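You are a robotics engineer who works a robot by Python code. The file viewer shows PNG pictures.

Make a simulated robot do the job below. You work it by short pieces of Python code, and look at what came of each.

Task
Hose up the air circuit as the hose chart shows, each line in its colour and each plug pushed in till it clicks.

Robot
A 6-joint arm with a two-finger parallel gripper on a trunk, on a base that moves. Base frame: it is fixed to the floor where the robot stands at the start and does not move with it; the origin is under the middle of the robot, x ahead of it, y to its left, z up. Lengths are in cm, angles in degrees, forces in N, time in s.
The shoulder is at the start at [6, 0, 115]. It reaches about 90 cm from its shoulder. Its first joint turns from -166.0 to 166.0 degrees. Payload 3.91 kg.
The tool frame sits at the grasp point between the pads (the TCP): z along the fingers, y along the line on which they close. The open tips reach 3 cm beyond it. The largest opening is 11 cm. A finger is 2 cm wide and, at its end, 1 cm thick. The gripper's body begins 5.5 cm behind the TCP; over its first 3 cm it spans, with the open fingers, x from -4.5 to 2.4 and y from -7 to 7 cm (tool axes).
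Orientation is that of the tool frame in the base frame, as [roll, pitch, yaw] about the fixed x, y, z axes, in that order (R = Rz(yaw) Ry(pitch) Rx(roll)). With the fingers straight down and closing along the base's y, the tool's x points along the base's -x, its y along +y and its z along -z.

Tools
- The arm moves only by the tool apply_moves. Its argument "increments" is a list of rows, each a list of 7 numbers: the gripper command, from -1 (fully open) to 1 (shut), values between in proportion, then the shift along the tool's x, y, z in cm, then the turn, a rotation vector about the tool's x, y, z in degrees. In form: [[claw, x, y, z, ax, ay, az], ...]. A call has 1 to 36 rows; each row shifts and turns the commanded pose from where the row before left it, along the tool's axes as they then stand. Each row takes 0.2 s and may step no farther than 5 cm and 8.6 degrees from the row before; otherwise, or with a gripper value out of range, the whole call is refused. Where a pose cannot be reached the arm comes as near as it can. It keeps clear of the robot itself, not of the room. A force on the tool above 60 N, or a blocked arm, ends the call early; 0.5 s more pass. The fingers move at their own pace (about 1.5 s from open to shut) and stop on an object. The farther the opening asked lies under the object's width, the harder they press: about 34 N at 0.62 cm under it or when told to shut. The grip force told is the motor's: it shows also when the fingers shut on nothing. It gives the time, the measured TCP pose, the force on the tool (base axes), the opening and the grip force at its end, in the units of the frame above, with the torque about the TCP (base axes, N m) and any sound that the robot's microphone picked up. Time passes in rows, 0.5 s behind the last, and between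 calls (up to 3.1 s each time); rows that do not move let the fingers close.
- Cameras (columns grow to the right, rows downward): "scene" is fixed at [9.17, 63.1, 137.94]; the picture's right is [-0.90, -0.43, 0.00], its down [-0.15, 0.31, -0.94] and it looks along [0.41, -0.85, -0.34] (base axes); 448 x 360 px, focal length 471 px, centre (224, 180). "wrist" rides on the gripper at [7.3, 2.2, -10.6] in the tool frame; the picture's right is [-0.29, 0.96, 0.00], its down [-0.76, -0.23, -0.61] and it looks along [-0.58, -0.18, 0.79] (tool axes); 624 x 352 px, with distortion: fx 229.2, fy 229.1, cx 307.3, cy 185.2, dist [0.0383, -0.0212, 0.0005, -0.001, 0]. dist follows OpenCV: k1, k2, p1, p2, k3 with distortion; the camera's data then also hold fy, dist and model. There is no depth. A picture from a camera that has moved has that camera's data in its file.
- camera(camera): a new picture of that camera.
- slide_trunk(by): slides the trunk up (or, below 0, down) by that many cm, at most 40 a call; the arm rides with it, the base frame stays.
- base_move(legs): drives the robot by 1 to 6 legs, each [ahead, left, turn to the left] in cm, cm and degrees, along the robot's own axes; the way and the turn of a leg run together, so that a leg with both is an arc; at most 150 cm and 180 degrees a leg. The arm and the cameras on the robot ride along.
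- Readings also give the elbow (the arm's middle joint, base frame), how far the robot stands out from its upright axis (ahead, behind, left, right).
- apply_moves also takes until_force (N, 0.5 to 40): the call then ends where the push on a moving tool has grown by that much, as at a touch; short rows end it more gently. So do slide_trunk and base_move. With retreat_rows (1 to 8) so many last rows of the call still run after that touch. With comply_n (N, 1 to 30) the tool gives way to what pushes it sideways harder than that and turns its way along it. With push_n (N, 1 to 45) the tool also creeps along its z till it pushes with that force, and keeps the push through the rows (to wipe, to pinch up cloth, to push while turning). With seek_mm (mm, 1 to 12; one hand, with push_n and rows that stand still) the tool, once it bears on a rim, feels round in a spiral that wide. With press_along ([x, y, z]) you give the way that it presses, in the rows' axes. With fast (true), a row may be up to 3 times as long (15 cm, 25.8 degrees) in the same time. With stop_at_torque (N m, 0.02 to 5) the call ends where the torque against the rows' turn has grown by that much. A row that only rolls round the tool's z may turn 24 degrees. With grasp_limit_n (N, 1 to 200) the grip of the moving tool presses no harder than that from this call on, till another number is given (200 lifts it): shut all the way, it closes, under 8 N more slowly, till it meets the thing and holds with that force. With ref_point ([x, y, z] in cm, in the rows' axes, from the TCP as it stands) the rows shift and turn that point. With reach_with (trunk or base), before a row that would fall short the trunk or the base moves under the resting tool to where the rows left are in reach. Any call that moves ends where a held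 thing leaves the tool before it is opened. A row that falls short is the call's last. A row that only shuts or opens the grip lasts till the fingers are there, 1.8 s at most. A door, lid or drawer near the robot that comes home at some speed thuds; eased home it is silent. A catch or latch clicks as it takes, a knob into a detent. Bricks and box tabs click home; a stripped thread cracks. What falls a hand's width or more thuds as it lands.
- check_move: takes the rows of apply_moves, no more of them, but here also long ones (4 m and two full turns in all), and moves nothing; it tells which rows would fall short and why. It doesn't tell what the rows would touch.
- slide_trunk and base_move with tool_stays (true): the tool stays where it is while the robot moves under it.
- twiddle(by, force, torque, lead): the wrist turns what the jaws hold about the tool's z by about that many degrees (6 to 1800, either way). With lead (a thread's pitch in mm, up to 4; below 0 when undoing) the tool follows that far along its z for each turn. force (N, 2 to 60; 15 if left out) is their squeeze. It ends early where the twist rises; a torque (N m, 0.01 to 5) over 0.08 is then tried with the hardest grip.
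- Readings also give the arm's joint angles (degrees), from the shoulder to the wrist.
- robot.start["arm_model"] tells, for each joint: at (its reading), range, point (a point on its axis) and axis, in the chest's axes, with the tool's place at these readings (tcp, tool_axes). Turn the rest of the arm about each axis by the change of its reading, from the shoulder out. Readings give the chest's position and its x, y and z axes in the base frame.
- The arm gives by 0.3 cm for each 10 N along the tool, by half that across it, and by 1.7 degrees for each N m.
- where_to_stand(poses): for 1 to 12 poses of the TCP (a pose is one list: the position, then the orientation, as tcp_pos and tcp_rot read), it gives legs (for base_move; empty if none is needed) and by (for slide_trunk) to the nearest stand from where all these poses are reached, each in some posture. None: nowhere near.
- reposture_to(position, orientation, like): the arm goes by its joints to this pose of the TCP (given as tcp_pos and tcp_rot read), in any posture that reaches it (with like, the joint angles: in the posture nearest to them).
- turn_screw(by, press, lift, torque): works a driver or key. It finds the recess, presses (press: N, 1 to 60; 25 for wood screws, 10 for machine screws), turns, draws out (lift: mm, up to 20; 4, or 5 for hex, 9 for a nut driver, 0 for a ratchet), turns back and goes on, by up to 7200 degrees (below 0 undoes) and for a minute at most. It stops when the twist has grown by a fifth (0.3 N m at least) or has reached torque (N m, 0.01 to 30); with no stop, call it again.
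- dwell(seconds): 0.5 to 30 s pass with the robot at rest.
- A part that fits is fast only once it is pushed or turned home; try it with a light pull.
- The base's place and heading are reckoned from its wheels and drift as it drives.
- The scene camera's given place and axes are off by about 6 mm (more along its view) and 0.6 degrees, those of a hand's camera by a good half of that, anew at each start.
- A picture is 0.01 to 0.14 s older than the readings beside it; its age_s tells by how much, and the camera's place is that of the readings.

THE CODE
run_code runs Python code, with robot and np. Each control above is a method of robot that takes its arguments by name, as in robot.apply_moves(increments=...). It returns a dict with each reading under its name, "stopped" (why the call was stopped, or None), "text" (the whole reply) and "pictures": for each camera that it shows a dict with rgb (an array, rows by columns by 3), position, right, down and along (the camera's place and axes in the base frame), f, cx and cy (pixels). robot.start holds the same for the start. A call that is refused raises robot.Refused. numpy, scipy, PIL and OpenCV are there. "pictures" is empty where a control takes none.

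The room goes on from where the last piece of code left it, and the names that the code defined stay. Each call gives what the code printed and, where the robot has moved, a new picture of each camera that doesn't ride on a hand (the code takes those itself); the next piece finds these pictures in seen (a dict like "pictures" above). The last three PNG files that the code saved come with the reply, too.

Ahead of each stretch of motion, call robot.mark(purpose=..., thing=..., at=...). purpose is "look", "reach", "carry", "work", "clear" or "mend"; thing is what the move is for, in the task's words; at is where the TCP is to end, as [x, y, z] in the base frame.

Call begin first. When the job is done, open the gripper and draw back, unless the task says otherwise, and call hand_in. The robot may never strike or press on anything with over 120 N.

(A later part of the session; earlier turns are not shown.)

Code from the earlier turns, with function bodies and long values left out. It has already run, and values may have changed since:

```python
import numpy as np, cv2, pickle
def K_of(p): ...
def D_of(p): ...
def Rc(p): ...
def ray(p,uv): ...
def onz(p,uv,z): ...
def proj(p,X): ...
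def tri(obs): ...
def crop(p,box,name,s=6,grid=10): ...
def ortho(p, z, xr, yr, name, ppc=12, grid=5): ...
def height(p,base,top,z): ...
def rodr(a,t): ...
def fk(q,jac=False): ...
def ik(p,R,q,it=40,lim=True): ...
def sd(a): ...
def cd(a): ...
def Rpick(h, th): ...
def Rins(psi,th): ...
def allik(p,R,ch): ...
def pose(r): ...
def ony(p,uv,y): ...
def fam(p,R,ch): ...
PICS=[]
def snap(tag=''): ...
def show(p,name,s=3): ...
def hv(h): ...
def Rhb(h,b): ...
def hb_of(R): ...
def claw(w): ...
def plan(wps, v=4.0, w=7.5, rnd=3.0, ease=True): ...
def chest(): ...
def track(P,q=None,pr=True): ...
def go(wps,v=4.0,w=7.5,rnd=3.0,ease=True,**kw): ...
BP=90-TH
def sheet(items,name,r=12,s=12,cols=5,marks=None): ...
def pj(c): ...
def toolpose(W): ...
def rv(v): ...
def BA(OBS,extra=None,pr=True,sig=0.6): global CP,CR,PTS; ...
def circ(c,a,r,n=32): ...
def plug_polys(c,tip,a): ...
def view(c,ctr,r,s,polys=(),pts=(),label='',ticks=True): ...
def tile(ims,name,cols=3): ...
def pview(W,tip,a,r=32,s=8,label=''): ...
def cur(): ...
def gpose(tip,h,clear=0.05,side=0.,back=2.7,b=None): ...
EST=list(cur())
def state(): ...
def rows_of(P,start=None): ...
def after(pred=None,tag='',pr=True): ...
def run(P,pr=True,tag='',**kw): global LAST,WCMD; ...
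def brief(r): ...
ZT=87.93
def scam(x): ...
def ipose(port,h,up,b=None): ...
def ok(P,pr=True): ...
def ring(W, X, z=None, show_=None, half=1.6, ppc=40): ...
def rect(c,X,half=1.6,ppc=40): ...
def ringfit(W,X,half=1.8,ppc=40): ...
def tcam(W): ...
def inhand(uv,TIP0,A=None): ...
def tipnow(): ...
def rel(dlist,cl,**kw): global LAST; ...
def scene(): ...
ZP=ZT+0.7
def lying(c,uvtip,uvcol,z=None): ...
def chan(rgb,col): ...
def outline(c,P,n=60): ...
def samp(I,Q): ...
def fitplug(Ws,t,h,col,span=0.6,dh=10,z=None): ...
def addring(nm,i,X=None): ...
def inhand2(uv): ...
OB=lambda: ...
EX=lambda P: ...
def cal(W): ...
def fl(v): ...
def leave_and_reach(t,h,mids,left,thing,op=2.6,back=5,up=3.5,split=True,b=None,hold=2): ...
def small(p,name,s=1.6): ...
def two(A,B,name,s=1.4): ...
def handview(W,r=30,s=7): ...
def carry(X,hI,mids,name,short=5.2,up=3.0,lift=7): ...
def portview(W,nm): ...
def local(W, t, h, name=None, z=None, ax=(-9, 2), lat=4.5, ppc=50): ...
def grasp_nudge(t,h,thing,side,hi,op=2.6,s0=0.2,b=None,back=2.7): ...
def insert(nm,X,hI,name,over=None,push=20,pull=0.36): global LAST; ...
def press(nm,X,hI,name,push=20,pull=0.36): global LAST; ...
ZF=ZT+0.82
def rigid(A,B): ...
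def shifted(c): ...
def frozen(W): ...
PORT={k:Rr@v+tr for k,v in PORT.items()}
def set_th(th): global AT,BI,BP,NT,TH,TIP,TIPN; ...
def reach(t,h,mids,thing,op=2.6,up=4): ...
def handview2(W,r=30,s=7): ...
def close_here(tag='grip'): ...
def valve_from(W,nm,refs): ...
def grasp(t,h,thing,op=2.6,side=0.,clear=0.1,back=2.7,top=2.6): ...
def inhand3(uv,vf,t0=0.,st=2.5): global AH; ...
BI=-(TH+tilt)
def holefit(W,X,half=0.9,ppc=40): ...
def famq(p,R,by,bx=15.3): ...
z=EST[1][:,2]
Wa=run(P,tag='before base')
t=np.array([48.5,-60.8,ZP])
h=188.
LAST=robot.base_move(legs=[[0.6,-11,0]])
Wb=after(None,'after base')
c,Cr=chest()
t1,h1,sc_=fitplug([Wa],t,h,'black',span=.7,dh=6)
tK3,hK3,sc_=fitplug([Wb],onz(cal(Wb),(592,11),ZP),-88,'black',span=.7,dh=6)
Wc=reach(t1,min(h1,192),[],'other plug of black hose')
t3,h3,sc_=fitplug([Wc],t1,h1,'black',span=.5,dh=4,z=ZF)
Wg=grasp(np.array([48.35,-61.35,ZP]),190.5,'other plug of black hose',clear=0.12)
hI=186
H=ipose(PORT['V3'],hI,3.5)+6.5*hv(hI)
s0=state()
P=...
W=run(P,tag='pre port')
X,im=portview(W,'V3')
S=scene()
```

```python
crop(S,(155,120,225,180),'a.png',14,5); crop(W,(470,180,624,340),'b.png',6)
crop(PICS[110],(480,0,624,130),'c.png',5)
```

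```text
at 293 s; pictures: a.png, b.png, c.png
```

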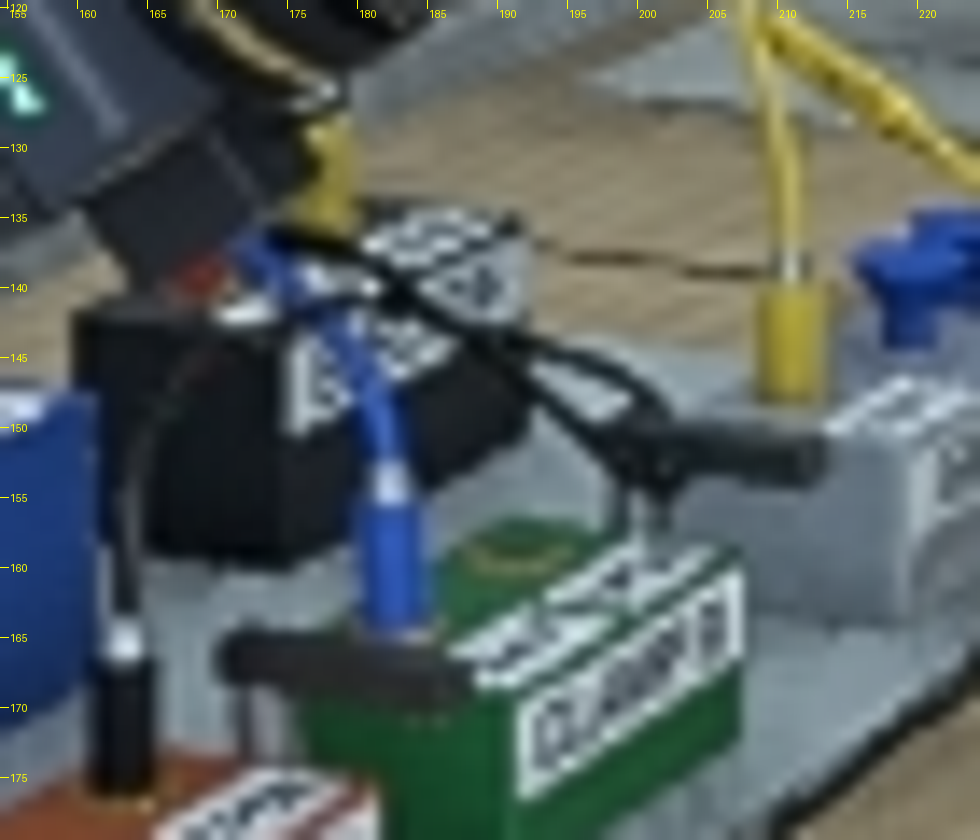

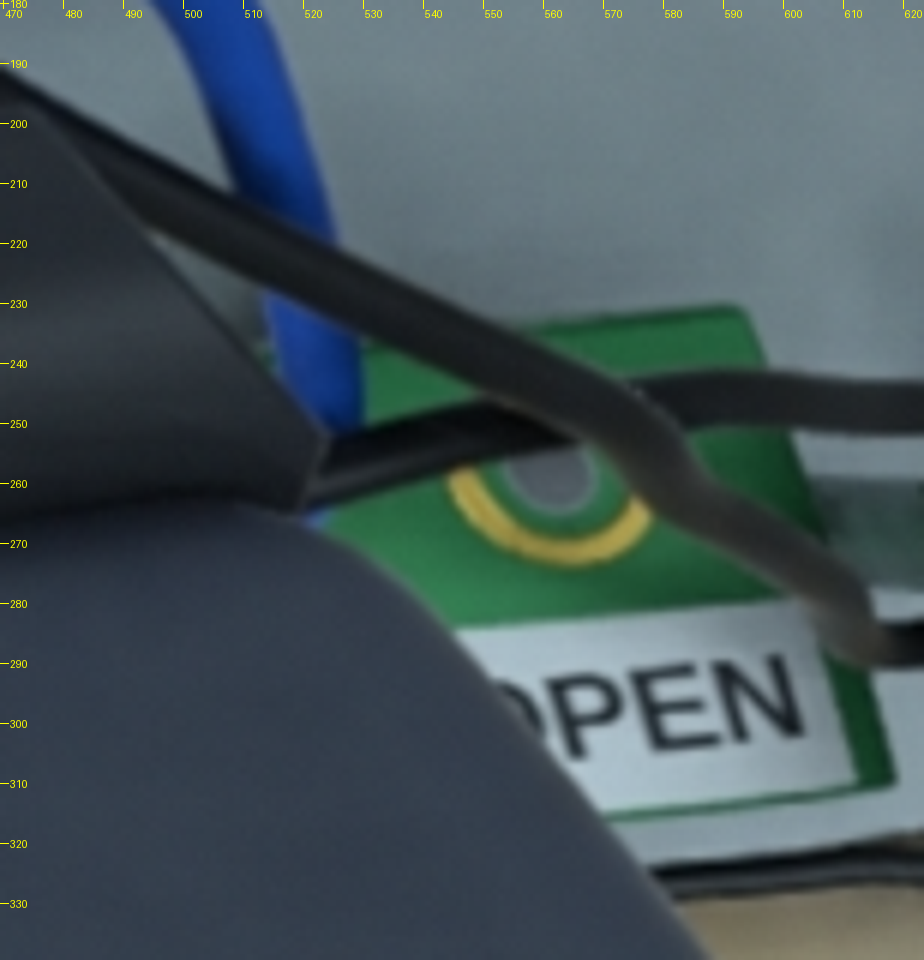

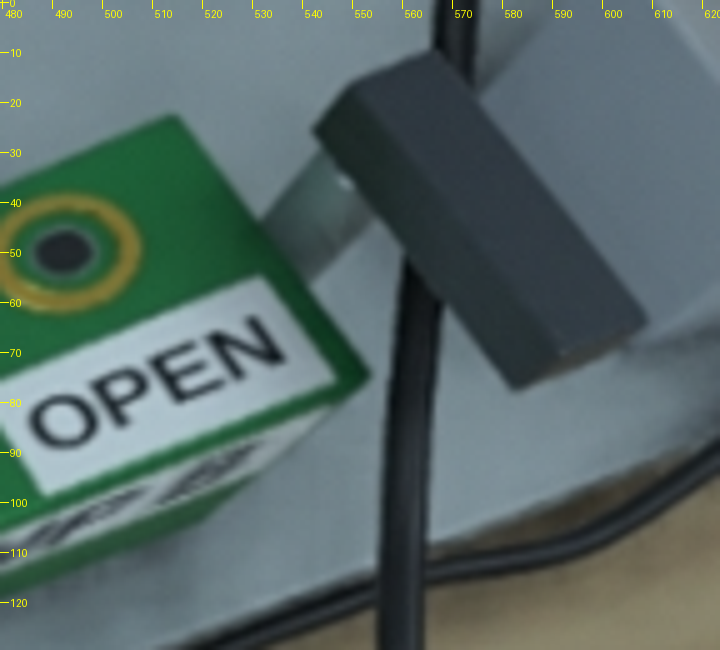

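```python
P=plan([[73,-44,107,182,-46,0],[59,-58,103,168,-30,0],[55,-76,102,155,-25,0],[58,-77,111,155,-32,0]],rnd=2.5); ok(P)
robot.mark(purpose='mend',thing='black hose caught under the arm of clamp B',at=fl(P[-1][:3]))
W=run(P,tag='unhook'); S=scene(); small(W,'a.png'); crop(S,(140,60,300,200),'c.png',6)
```

```text
rows 16 err 0.00 min [ -44.   -3.   54.  -45.   36. -132.] max [ -14.   51.  116.  -23.   52. -110.] step [7. 5. 7. 3. 4. 6.] end [ -14.   -3.  107.  -24.   52. -132.]
clock: 297.0 | wrist_force: [6.1, 7.5, -6.6] | torque: [0.07, 0.19, 0.31] | gripper_width: 1.37 | gripper_force: 33.9 | joint angles: [-14.2, -3.2, 0.0, 106.3, -23.2, 53.0, -133.2] | stops so far: 1, the hardest at 79 N | hb [155.7 -31.6] | stopped: None
   pic 120 est [ 58.04 -76.52 111.08] tcp [ 58.05 -76.49 111.13] cam [ 58.04 -76.54 111.03] pred [ 58. -77. 111.]
at 297 s; pictures: scene, a.png, c.png
```

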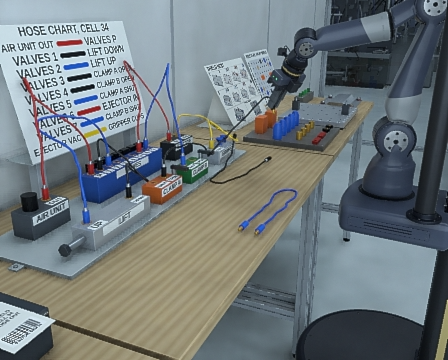

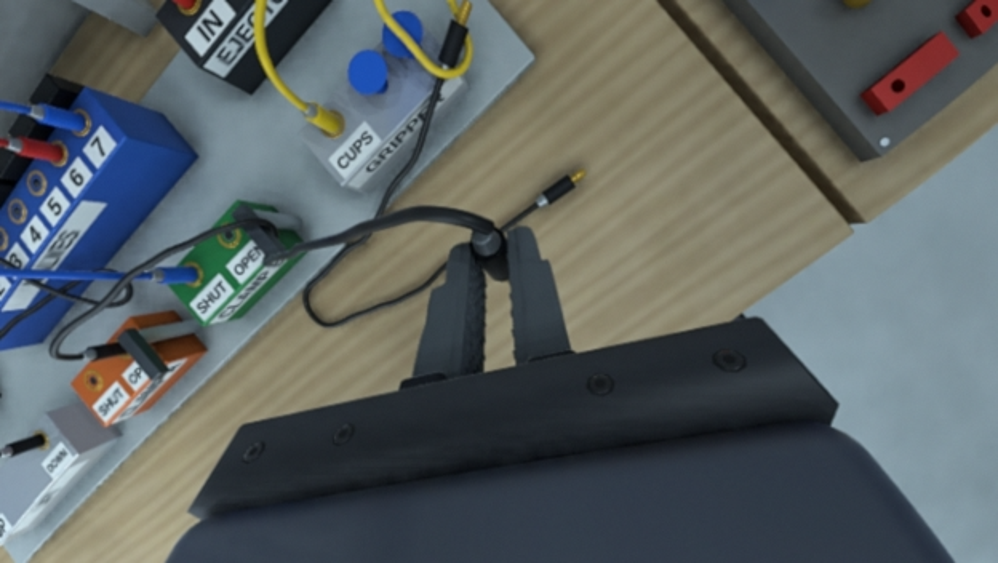

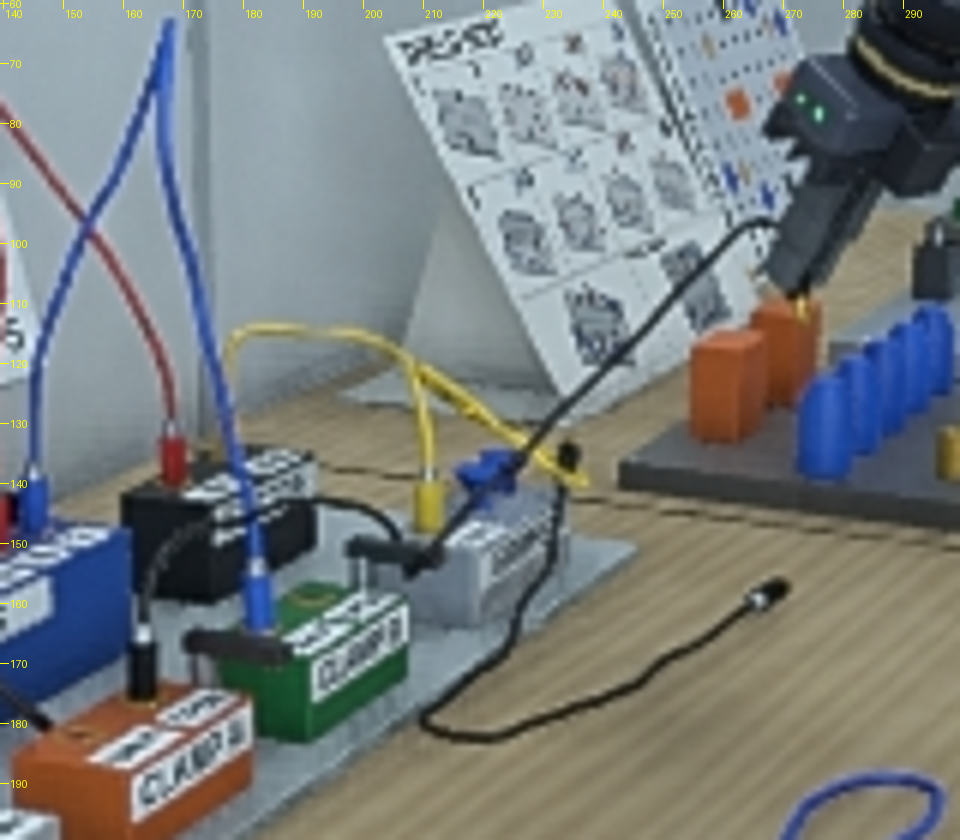

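```python
W120=W; S120=S
s0=state()
P=plan([[59.5,-72,107.5,158,-30,0]],v=2.5); ok(P)
robot.mark(purpose='mend',thing='slacken the caught black hose',at=fl(P[-1][:3]))
W=run(P,tag='slack'); S=scene()
crop(W120,(100,105,230,215),'a.png',8); 
c=cal(W); tile([view(c,proj(c,[75,-61,95]),55,7),view(S,(203,150),24,16)],'b.png')
```

```text
rows 4 err 0.02 min [ -21.   -3.  106.  -26.   50. -133.] max [ -14.    3.  107.  -23.   53. -126.] step [2. 2. 0. 1. 1. 2.] end [ -21.    3.  107.  -26.   50. -126.]
clock: 298.4 | wrist_force: [-0.2, 0.1, 0.0] | torque: [0.01, 0.02, 0.02] | gripper_width: 1.37 | gripper_force: 34.2 | joint angles: [-20.9, 3.1, 0.0, 106.6, -26.3, 49.5, -124.6] | stops so far: 1, the hardest at 79 N | hb [157.5 -30.7] | stopped: None
   pic 121 est [ 59.45 -72.15 107.61] tcp [ 59.38 -72.27 107.74] cam [ 59.41 -72.34 107.7 ] pred [ 59.5 -72.  107.5]
at 299 s; pictures: scene, a.png, b.png
```

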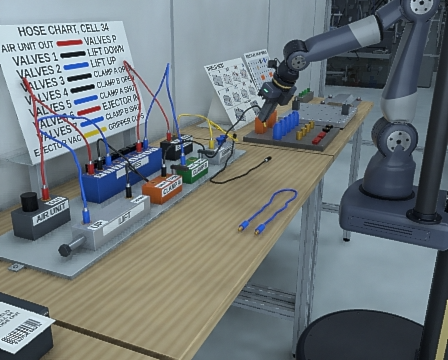

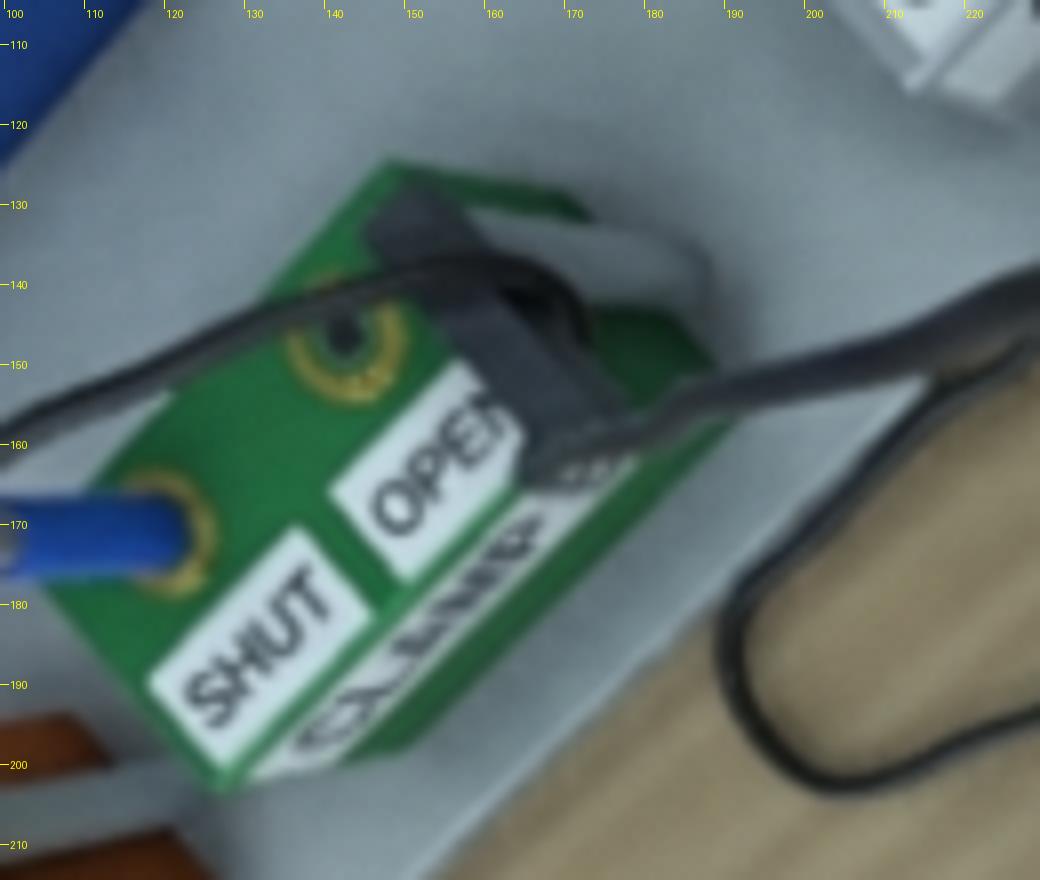

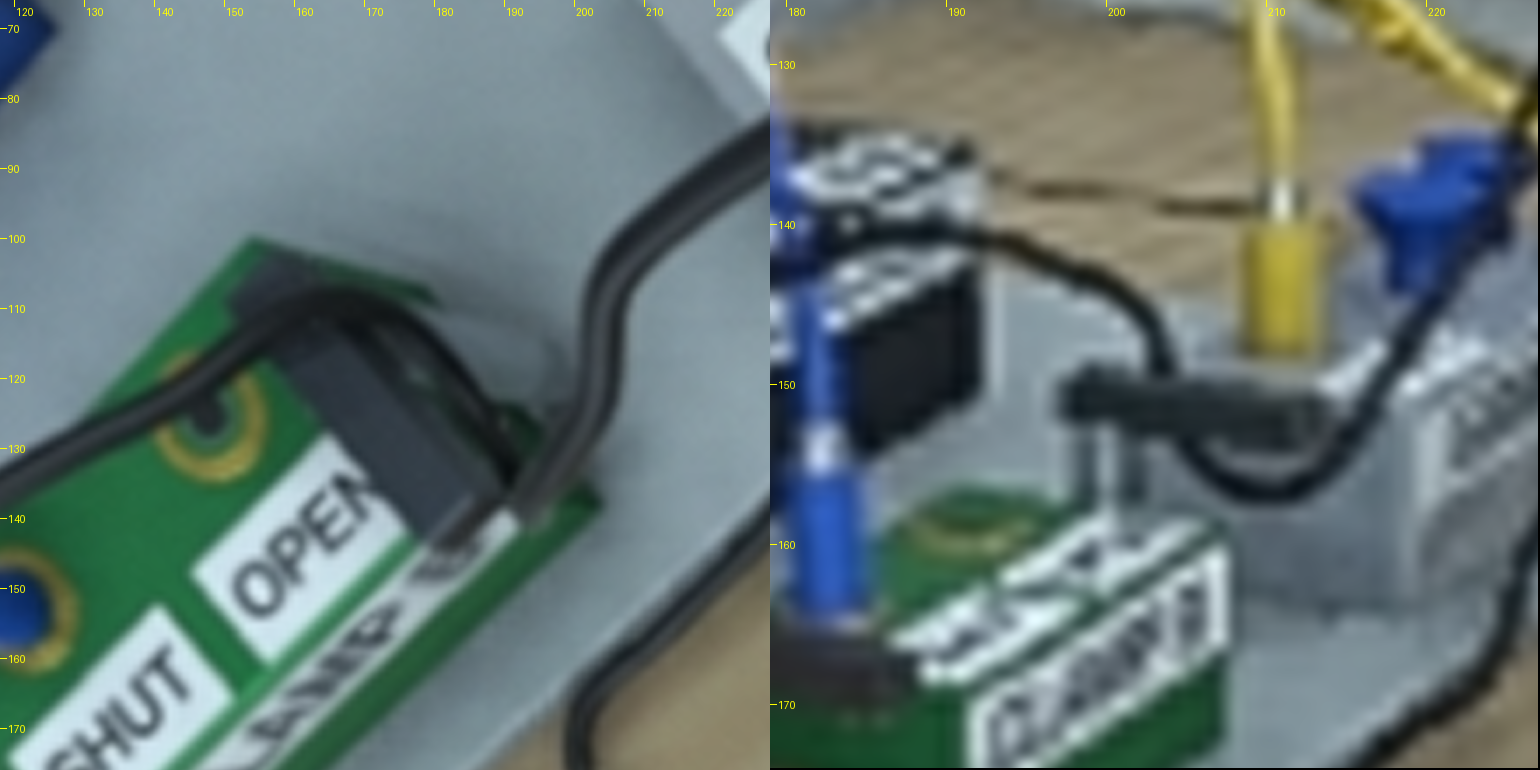

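```python
P=plan([[59,-71,113,160,-32,0],[60,-69,118,162,-36,0]],v=2.5); ok(P)
robot.mark(purpose='mend',thing='lift the black hose clear of clamp B',at=fl(P[-1][:3]))
W=run(P,tag='lift',until_force=3); S=scene(); small(W,'a.png'); crop(S,(140,50,300,190),'c.png',6)
```

```text
rows 6 err 0.02 min [ -27.   -1.   94.  -27.   50. -129.] max [ -21.    3.  107.  -25.   62. -125.] step [1. 2. 3. 1. 3. 1.] end [ -27.   -1.   94.  -27.   62. -129.]
clock: 308.7 | wrist_force: [0.3, 0.5, -0.7] | torque: [0.01, -0.02, 0.0] | gripper_width: 1.36 | gripper_force: 34.4 | joint angles: [-27.2, -1.3, 0.0, 94.0, -27.4, 62.4, -128.5] | stops so far: 1, the hardest at 79 N | hb [161.4 -36.1] | stopped: None
   pic 122 est [ 60.   -69.03 118.11] tcp [ 60.05 -69.01 118.24] cam [ 59.96 -69.12 118.19] pred [ 60. -69. 118.]
at 310 s; pictures: scene, a.png, c.png
```

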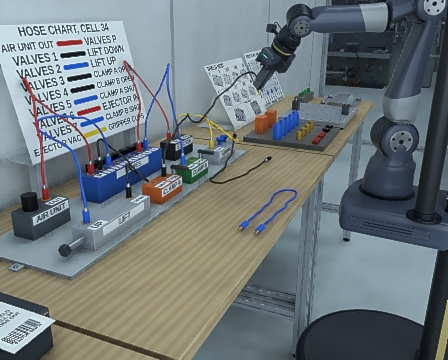

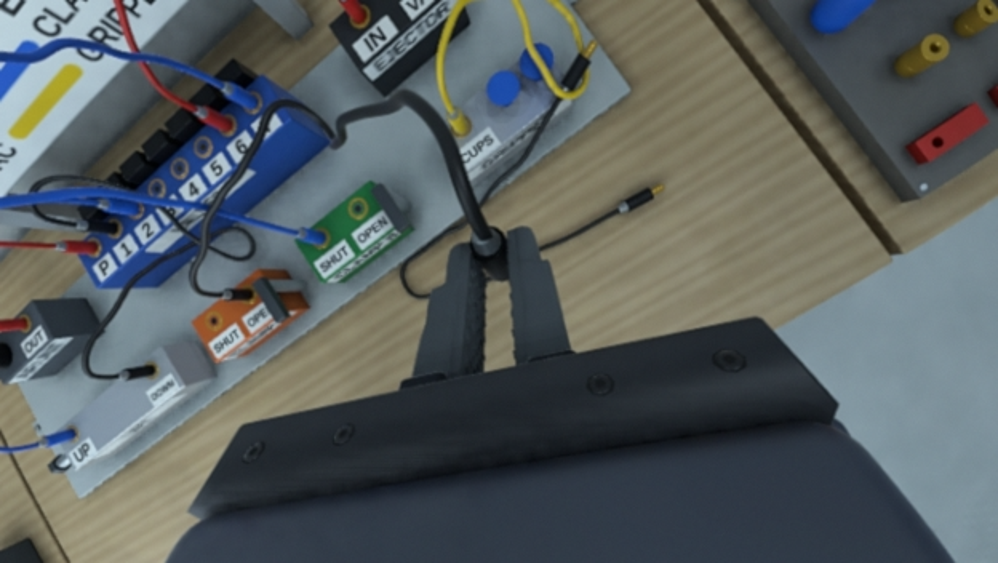

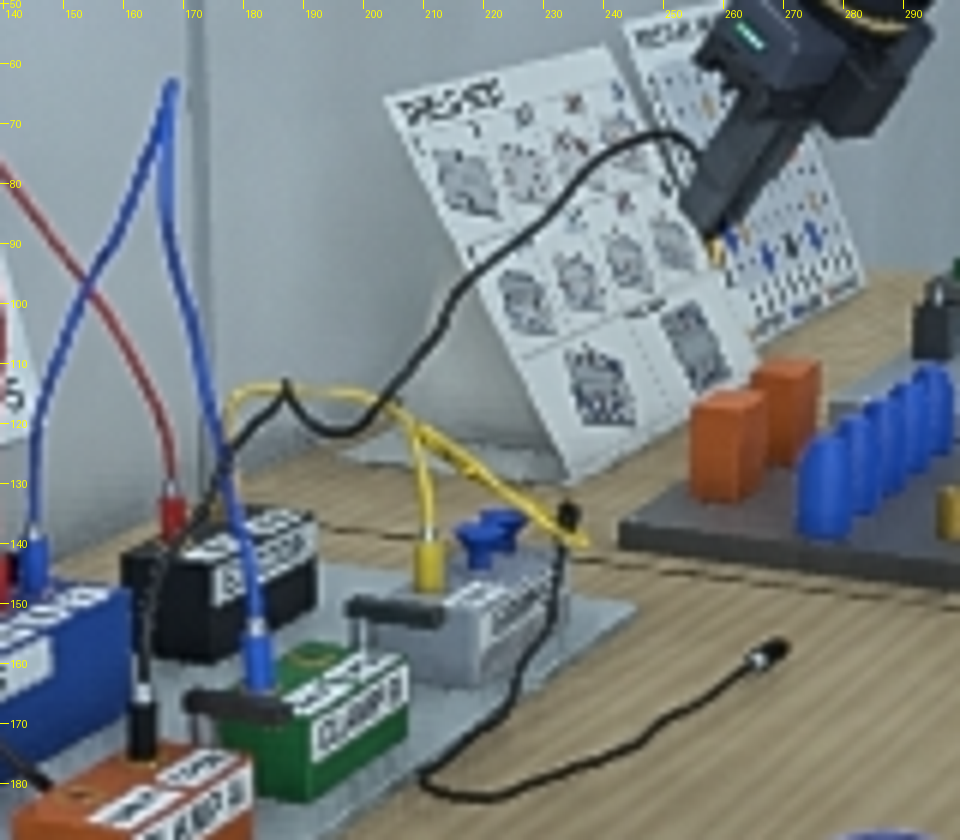

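```python
P=plan([[63,-50,118,176,-46,0],[69,-42,113,183,-52,0]]); ok(P)
robot.mark(purpose='carry',thing='black plug to VALVES 3',at=fl(ipose(PORT['V3'],hI,0)))
W=run(P,tag='mid'); S=scene(); small(W,'a.png'); crop(S,(100,40,260,200),'c.png',6)
```

```text
rows 9 err 0.00 min [ -50.   -1.   74.  -50.   47. -128.] max [ -27.   29.   94.  -27.   62. -109.] step [5. 5. 3. 3. 4. 4.] end [ -50.   29.   74.  -50.   47. -109.]
clock: 316.2 | wrist_force: [-0.2, 0.7, -0.1] | torque: [0.02, 0.02, -0.01] | gripper_width: 1.36 | gripper_force: 33.8 | joint angles: [-50.2, 28.3, 0.0, 75.6, -50.4, 46.7, -108.5] | stops so far: 1, the hardest at 79 N | hb [183.1 -52. ] | stopped: None
   pic 123 est [ 68.93 -42.11 112.9 ] tcp [ 68.82 -42.14 112.79] cam [ 68.9  -42.3  112.82] pred [ 69. -42. 113.]
at 316 s; pictures: scene, a.png, c.png
```

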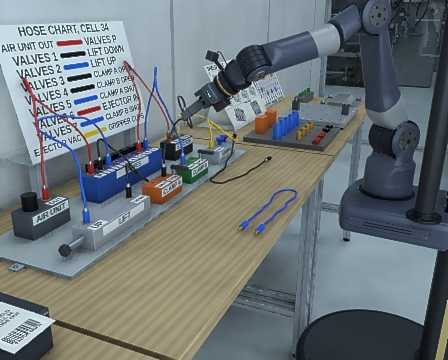

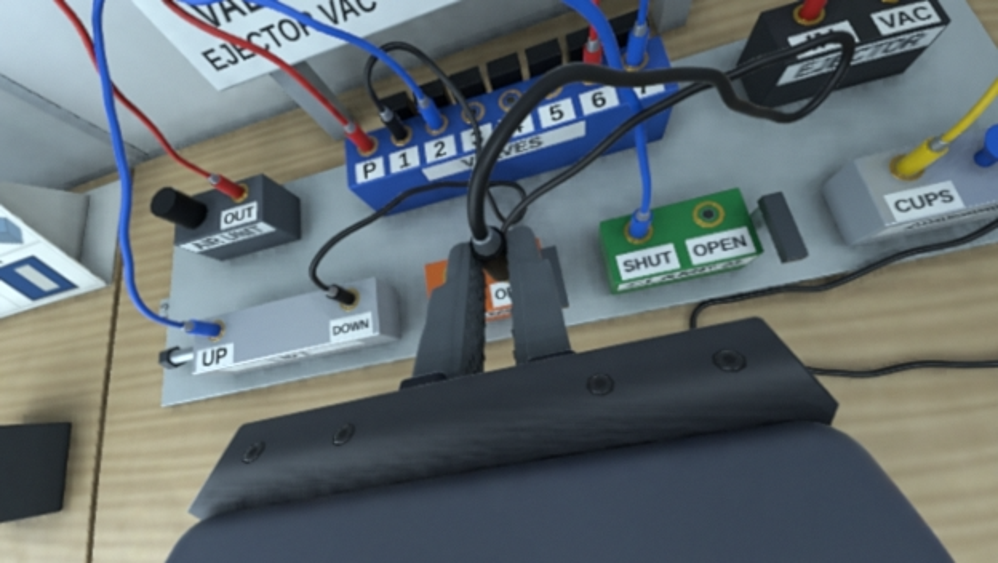

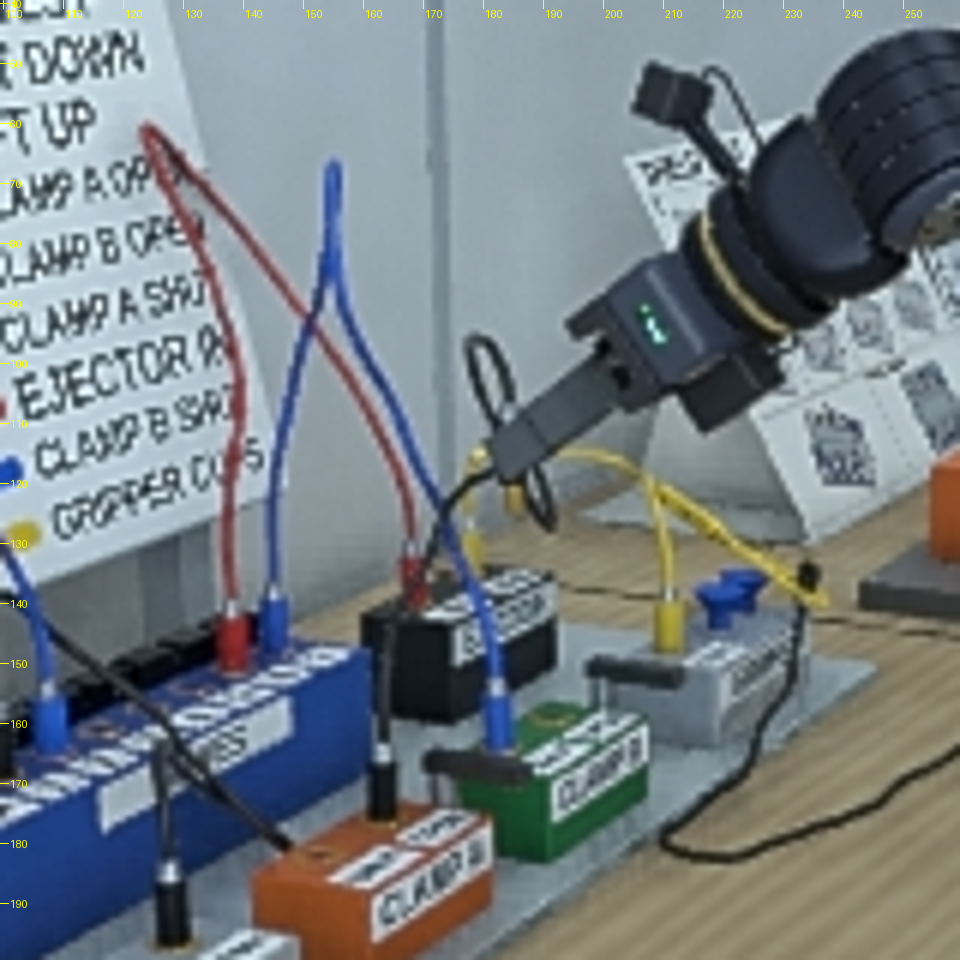

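```python
P=plan([[69.5,-44,105,183,-52,0],[73,-44.5,103.2,183,-52,0]],v=3); ok(P)
W=run(P,tag='mid'); S=scene(); small(W,'a.png'); crop(S,(100,40,260,200),'c.png',6)
```

```text
rows 5 err 0.00 min [ -50.   28.   76.  -62.   35. -108.] max [-45.  37.  82. -50.  47. -95.] step [2. 3. 3. 4. 3. 5.] end [-45.  37.  81. -62.  35. -95.]
clock: 317.5 | wrist_force: [-0.5, -0.2, -0.1] | torque: [-0.03, -0.01, -0.01] | gripper_width: 1.36 | gripper_force: 34.1 | joint angles: [-44.6, 36.5, 0.0, 80.8, -61.9, 34.9, -96.0] | stops so far: 1, the hardest at 79 N | hb [183. -52.] | stopped: None
   pic 124 est [ 73.02 -44.55 103.26] tcp [ 72.98 -44.58 103.29] cam [ 73.12 -44.64 103.34] pred [ 73.  -44.5 103.2]
at 318 s; pictures: scene, a.png, c.png
```

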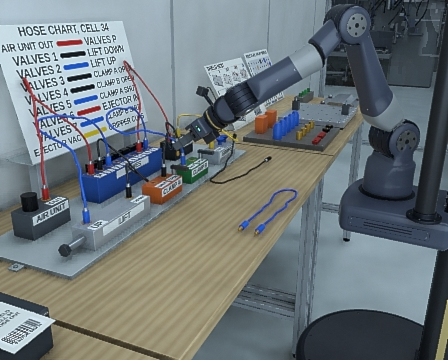

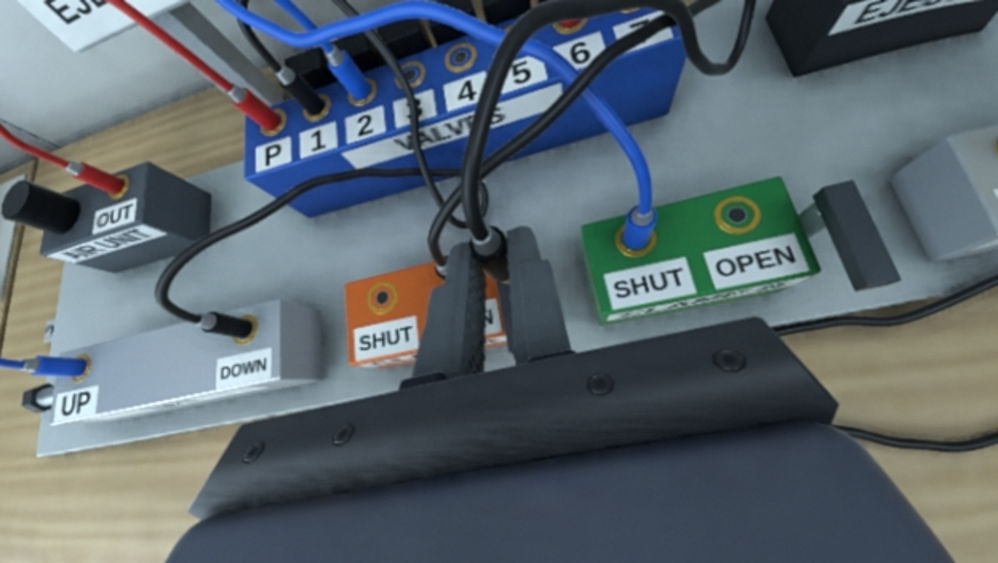

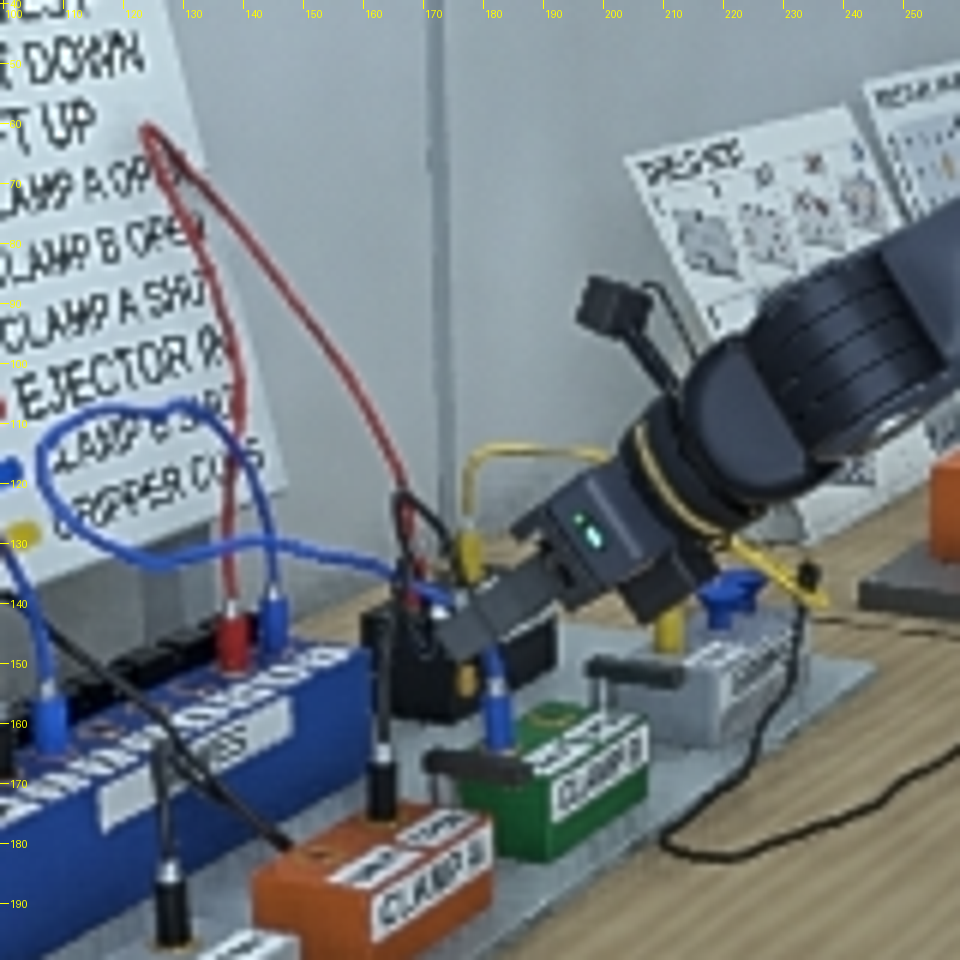

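```python
P=plan([[68,-39,108,185,-52,0],[66,-25,111,192,-52,0]]); ok(P)
robot.mark(purpose='mend',thing='draw black hose off the blue arch',at=fl(P[-1][:3]))
W=run(P,tag='left'); S=scene(); small(W,'a.png'); crop(S,(80,40,240,200),'c.png',6)
```

```text
rows 7 err 0.00 min [ -62.   35.   51.  -62.   35. -113.] max [-45.  46.  81. -47.  54. -96.] step [4. 4. 7. 3. 4. 3.] end [ -62.   46.   51.  -47.   54. -113.]
clock: 320.0 | wrist_force: [-0.1, -0.3, -0.4] | torque: [0.01, -0.02, -0.01] | gripper_width: 1.36 | gripper_force: 33.5 | joint angles: [-61.9, 45.7, 0.0, 51.1, -47.0, 53.6, -113.1] | stops so far: 1, the hardest at 79 N | hb [191.9 -51.9] | stopped: None
   pic 125 est [ 66.01 -25.05 110.92] tcp [ 66.03 -25.1  110.81] cam [ 66.01 -25.09 110.86] pred [ 66. -25. 111.]
at 320 s; pictures: scene, a.png, c.png
```

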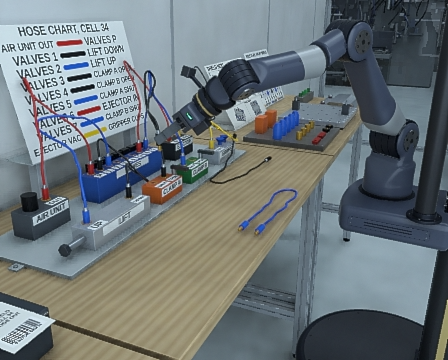

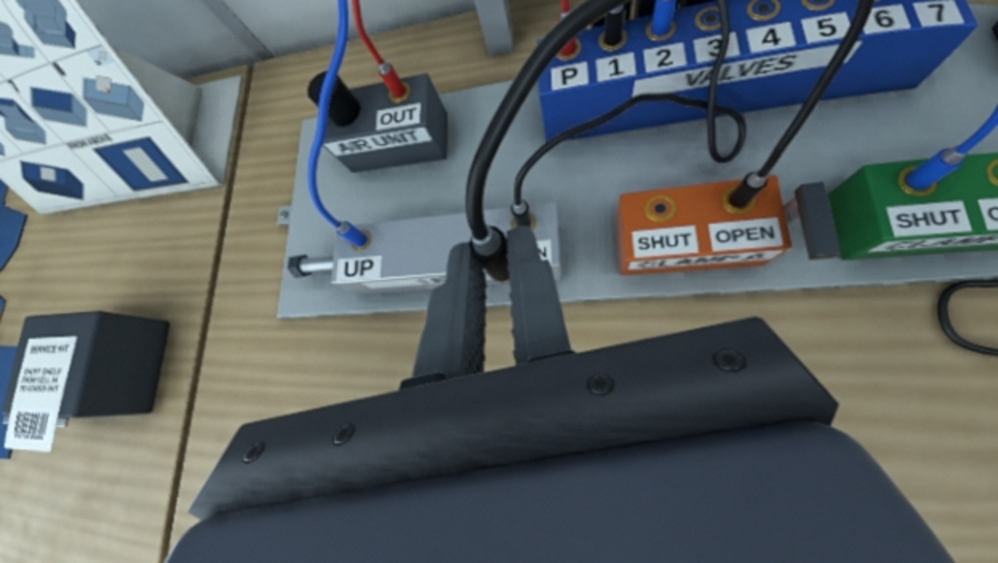

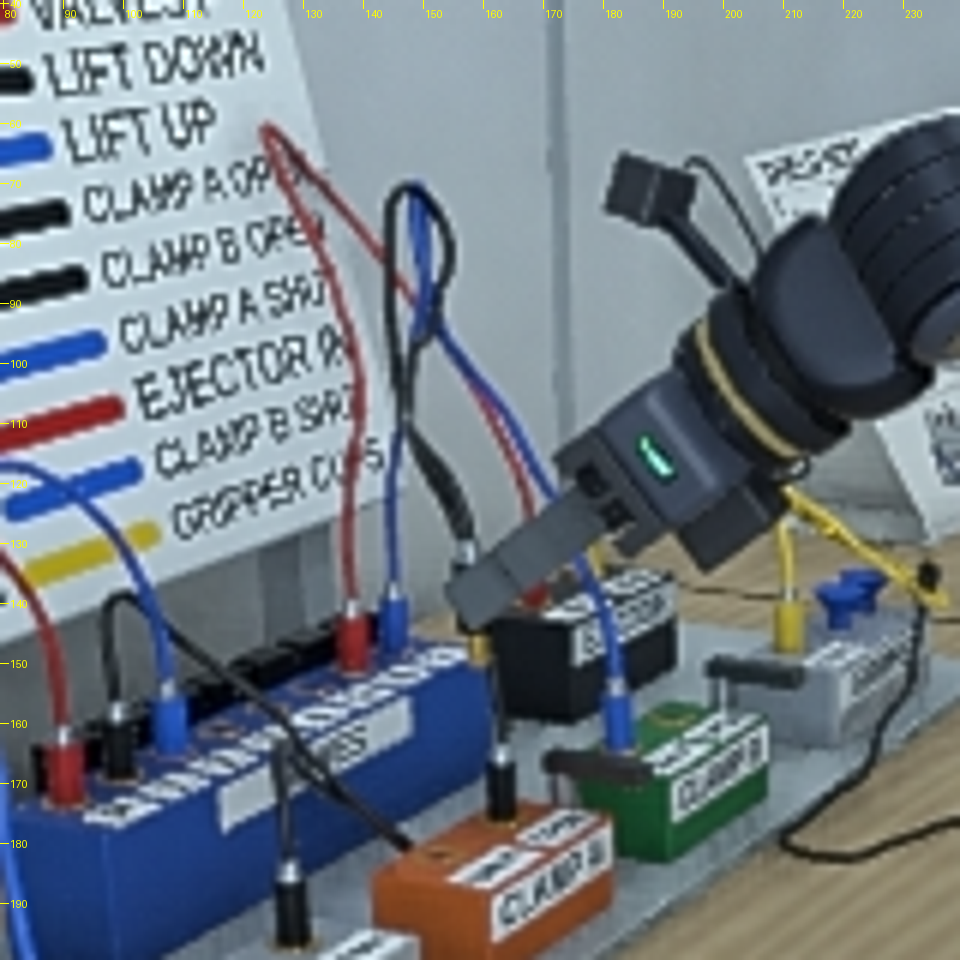

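```python
P=plan([[65,-34,105,188,-52,0],[69,-43,103.8,187,-52,0],[77,-43.5,104,186,-52,0],[82,-41,104,186,-52,0]],v=3.2,rnd=2); ok(P)
robot.mark(purpose='carry',thing='black plug to VALVES 3',at=fl(ipose(PORT['V3'],hI,0)))
W=run(P,tag='pre V3'); S=scene(); small(W,'a.png'); crop(S,(60,40,220,200),'c.png',6)
```

```text
rows 12 err 0.00 min [ -62.   34.   51.  -63.   33. -117.] max [-40.  48.  84. -47.  54. -94.] step [3. 4. 7. 4. 3. 5.] end [ -40.   48.   59.  -47.   35. -117.]
clock: 323.1 | wrist_force: [-0.1, 0.2, -0.6] | torque: [0.02, 0.03, 0.04] | gripper_width: 1.36 | gripper_force: 34.0 | joint angles: [-40.3, 48.2, 0.0, 58.9, -47.4, 35.2, -117.0] | stops so far: 1, the hardest at 79 N | hb [186.1 -52.1] | stopped: None
   pic 126 est [ 82.   -41.06 104.04] tcp [ 82.   -41.09 104.05] cam [ 81.99 -41.17 104.1 ] pred [ 82. -41. 104.]
at 323 s; pictures: scene, a.png, c.png
```

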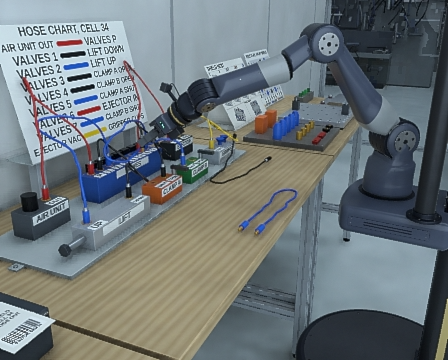

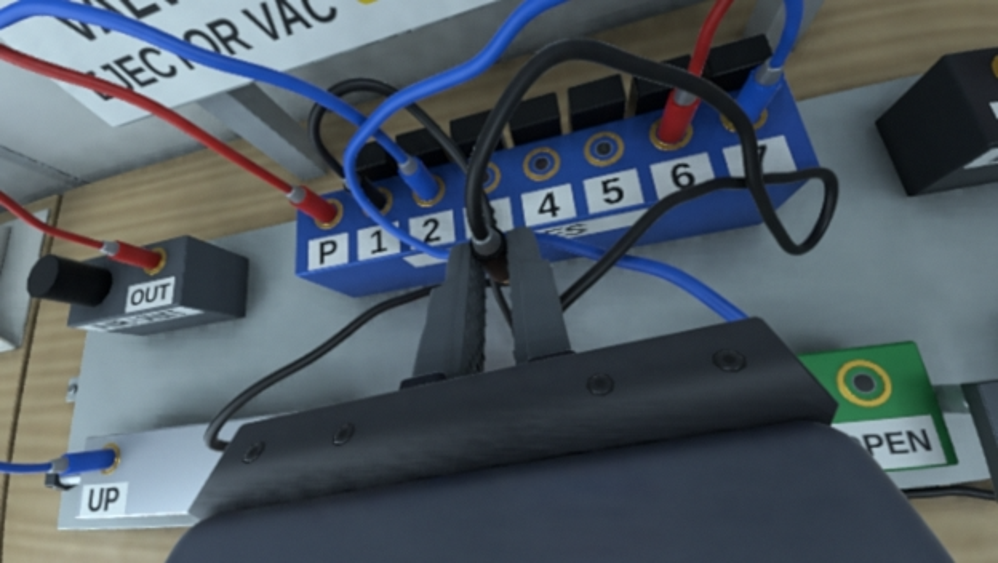

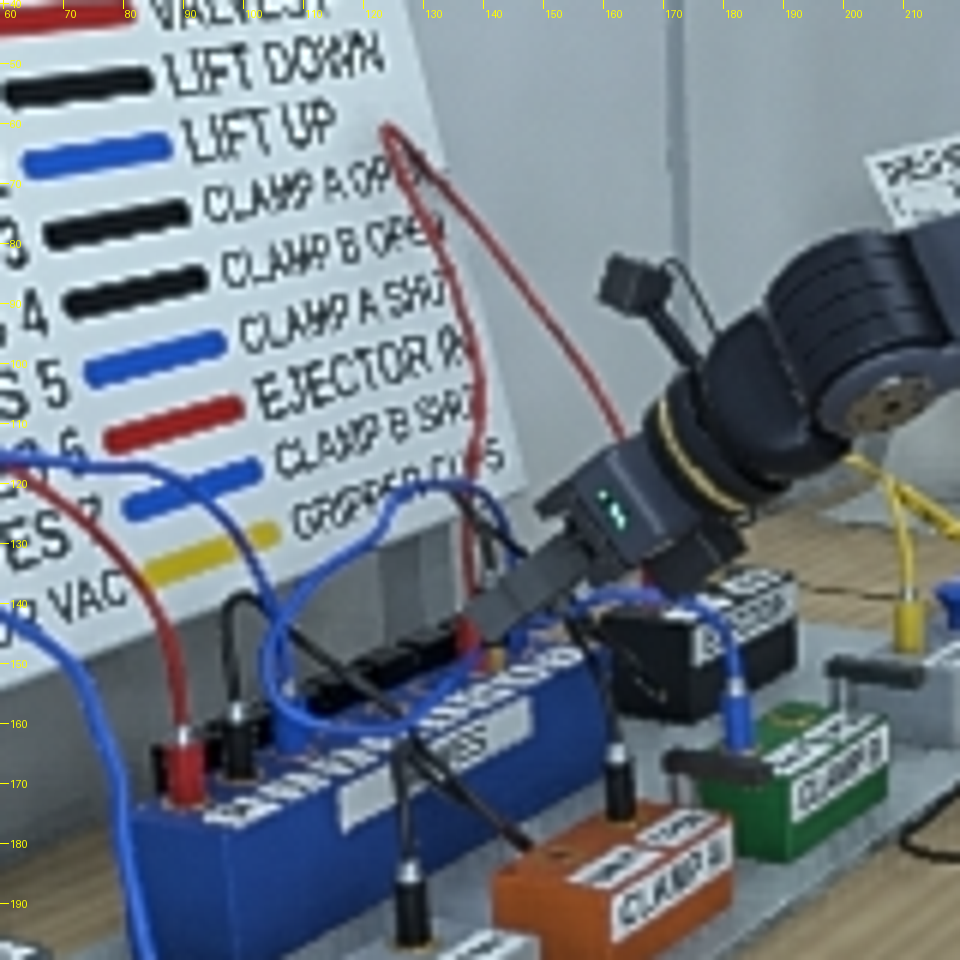

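```python
def curve3d(c,uvs,c2,poly,zr=(89,112)):
    poly=np.array(poly,float); T=np.linspace(0,len(poly)-1,400); Q=np.stack([np.interp(T,np.arange(len(poly)),poly[:,i]) for i in (0,1)],1); out=[]
    for uv in uvs:
        o,d=ray(c,uv); Ps=np.array([o+d*(z-o[2])/d[2] for z in np.arange(*zr,.1)]); U=proj(c2,Ps)
        D=np.linalg.norm(U[:,None]-Q[None],axis=2).min(1); i=D.argmin(); out.append(np.r_[Ps[i],D[i]])
    return np.array(out)
c=cal(W)
print(curve3d(c,[(250,60.6),(275,84),(285,95),(294,105),(309,178),(319,203)],S,np.array([(100,138.5),(106,142),(113,149),(120,156),(127,163),(134,171),(146,180)])+[1,0]))
print(tipnow(),PORT['V3'])
X=valve_from(W,'V3',['V4','V5']); print(X)
tile([view(c,(305,130),55,7,pts=[proj(c,X)]),view(S,(125,150),32,12,pts=[proj(S,X),proj(S,tipnow())])],'a.png'); tile([handview(W,s=9)],'b.png')
```

```text
[[ 93.67 -36.57 102.2    0.03]
 [ 92.61 -37.91 100.2    0.07]
 [ 92.06 -38.46  99.2    0.05]
 [ 91.48 -39.    98.3    0.17]
 [ 85.58 -38.87  93.7    0.12]
 [ 83.09 -39.39  91.9    0.08]]
[ 84.27 -40.81  99.45] [ 92.27 -39.33  95.99]
V4 [-0.01  0.16  0.  ] 0.975 11.7
V5 [-0.01  0.19  0.  ] 0.975 12.1
[ 92.25 -39.15  95.99]
at 323 s; pictures: a.png, b.png
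```

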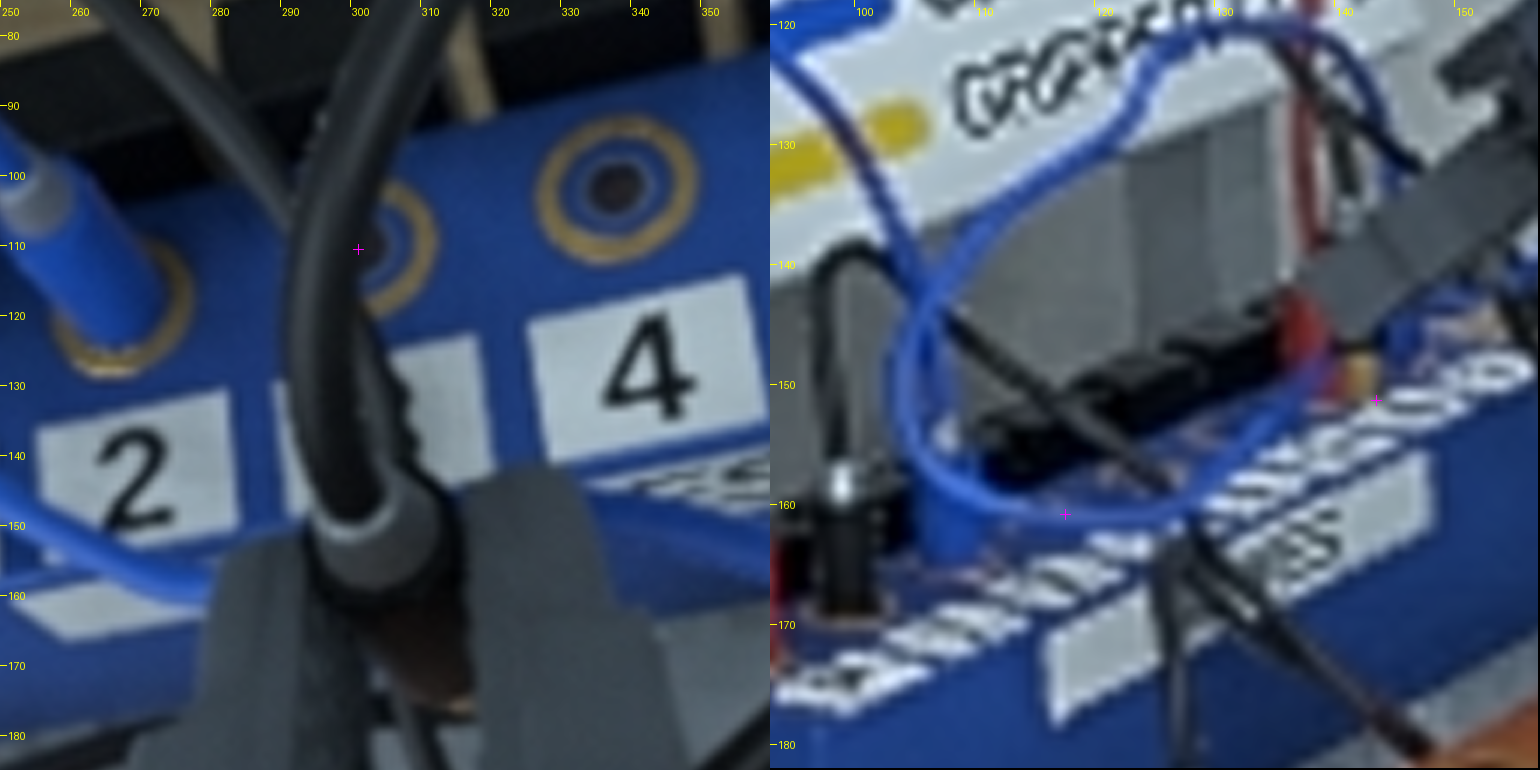

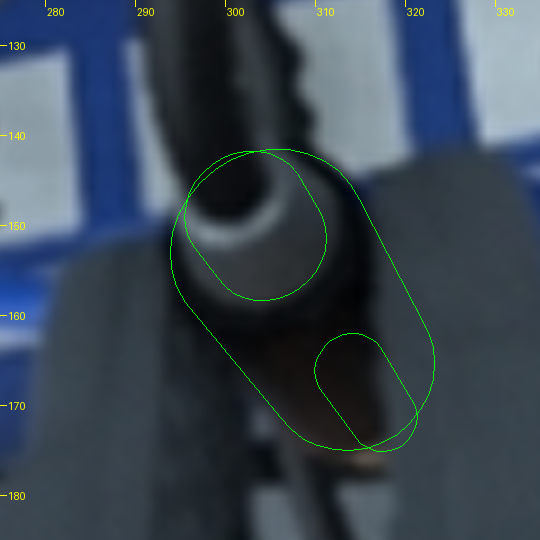

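```python
blue=np.array([(124,126),(117,131),(109,138),(104.5,146),(104.5,153),(108,158),(115,161),(124,161),(130,158),(135,152),(139,148),(150,143),(157,139),(165,138.5),(175,140),(180,146)])+[1,0]
print(curve3d(c,[(230,130),(255,152),(278,160),(338,149),(360,156),(390,163),(420,170),(450,190)],S,blue[4:]))
print(curve3d(c,[(222,90),(245,63),(280,47),(310,30),(335,3)],S,np.array([(104.5,153),(104.5,146),(109,138),(117,131),(123,127),(126,122),(133,120),(140,122)])+[1,0]))
TIP=inhand3((303.2,150.6),175.8); print('corner behind tip',(TIP-np.array([-1,0,3]))@AH)
```

```text
[[ 89.85 -32.72  98.9    0.23]
 [ 87.64 -34.74  97.9    0.13]
 [ 86.36 -37.06  98.1    0.09]
 [ 85.52 -42.68 100.3    0.16]
 [ 84.5  -44.19 100.8    0.08]
 [ 83.4  -45.96 101.6    0.1 ]
 [ 82.62 -47.6  101.7    0.11]
 [ 81.19 -49.03 101.5    0.07]]
[[ 85.91 -38.21 108.5    0.05]
 [ 87.68 -39.08 107.9    0.04]
 [ 88.39 -40.85 107.6    0.02]
 [ 97.4  -41.47 100.1    0.01]
 [ 91.73 -43.85 106.3    0.02]]
inhand axial,perp,y,tilt [-0.27  0.04 -0.02  2.06]
corner behind tip 1.6749910303853022
at 323 s; pictures: none, as the robot has not moved
```

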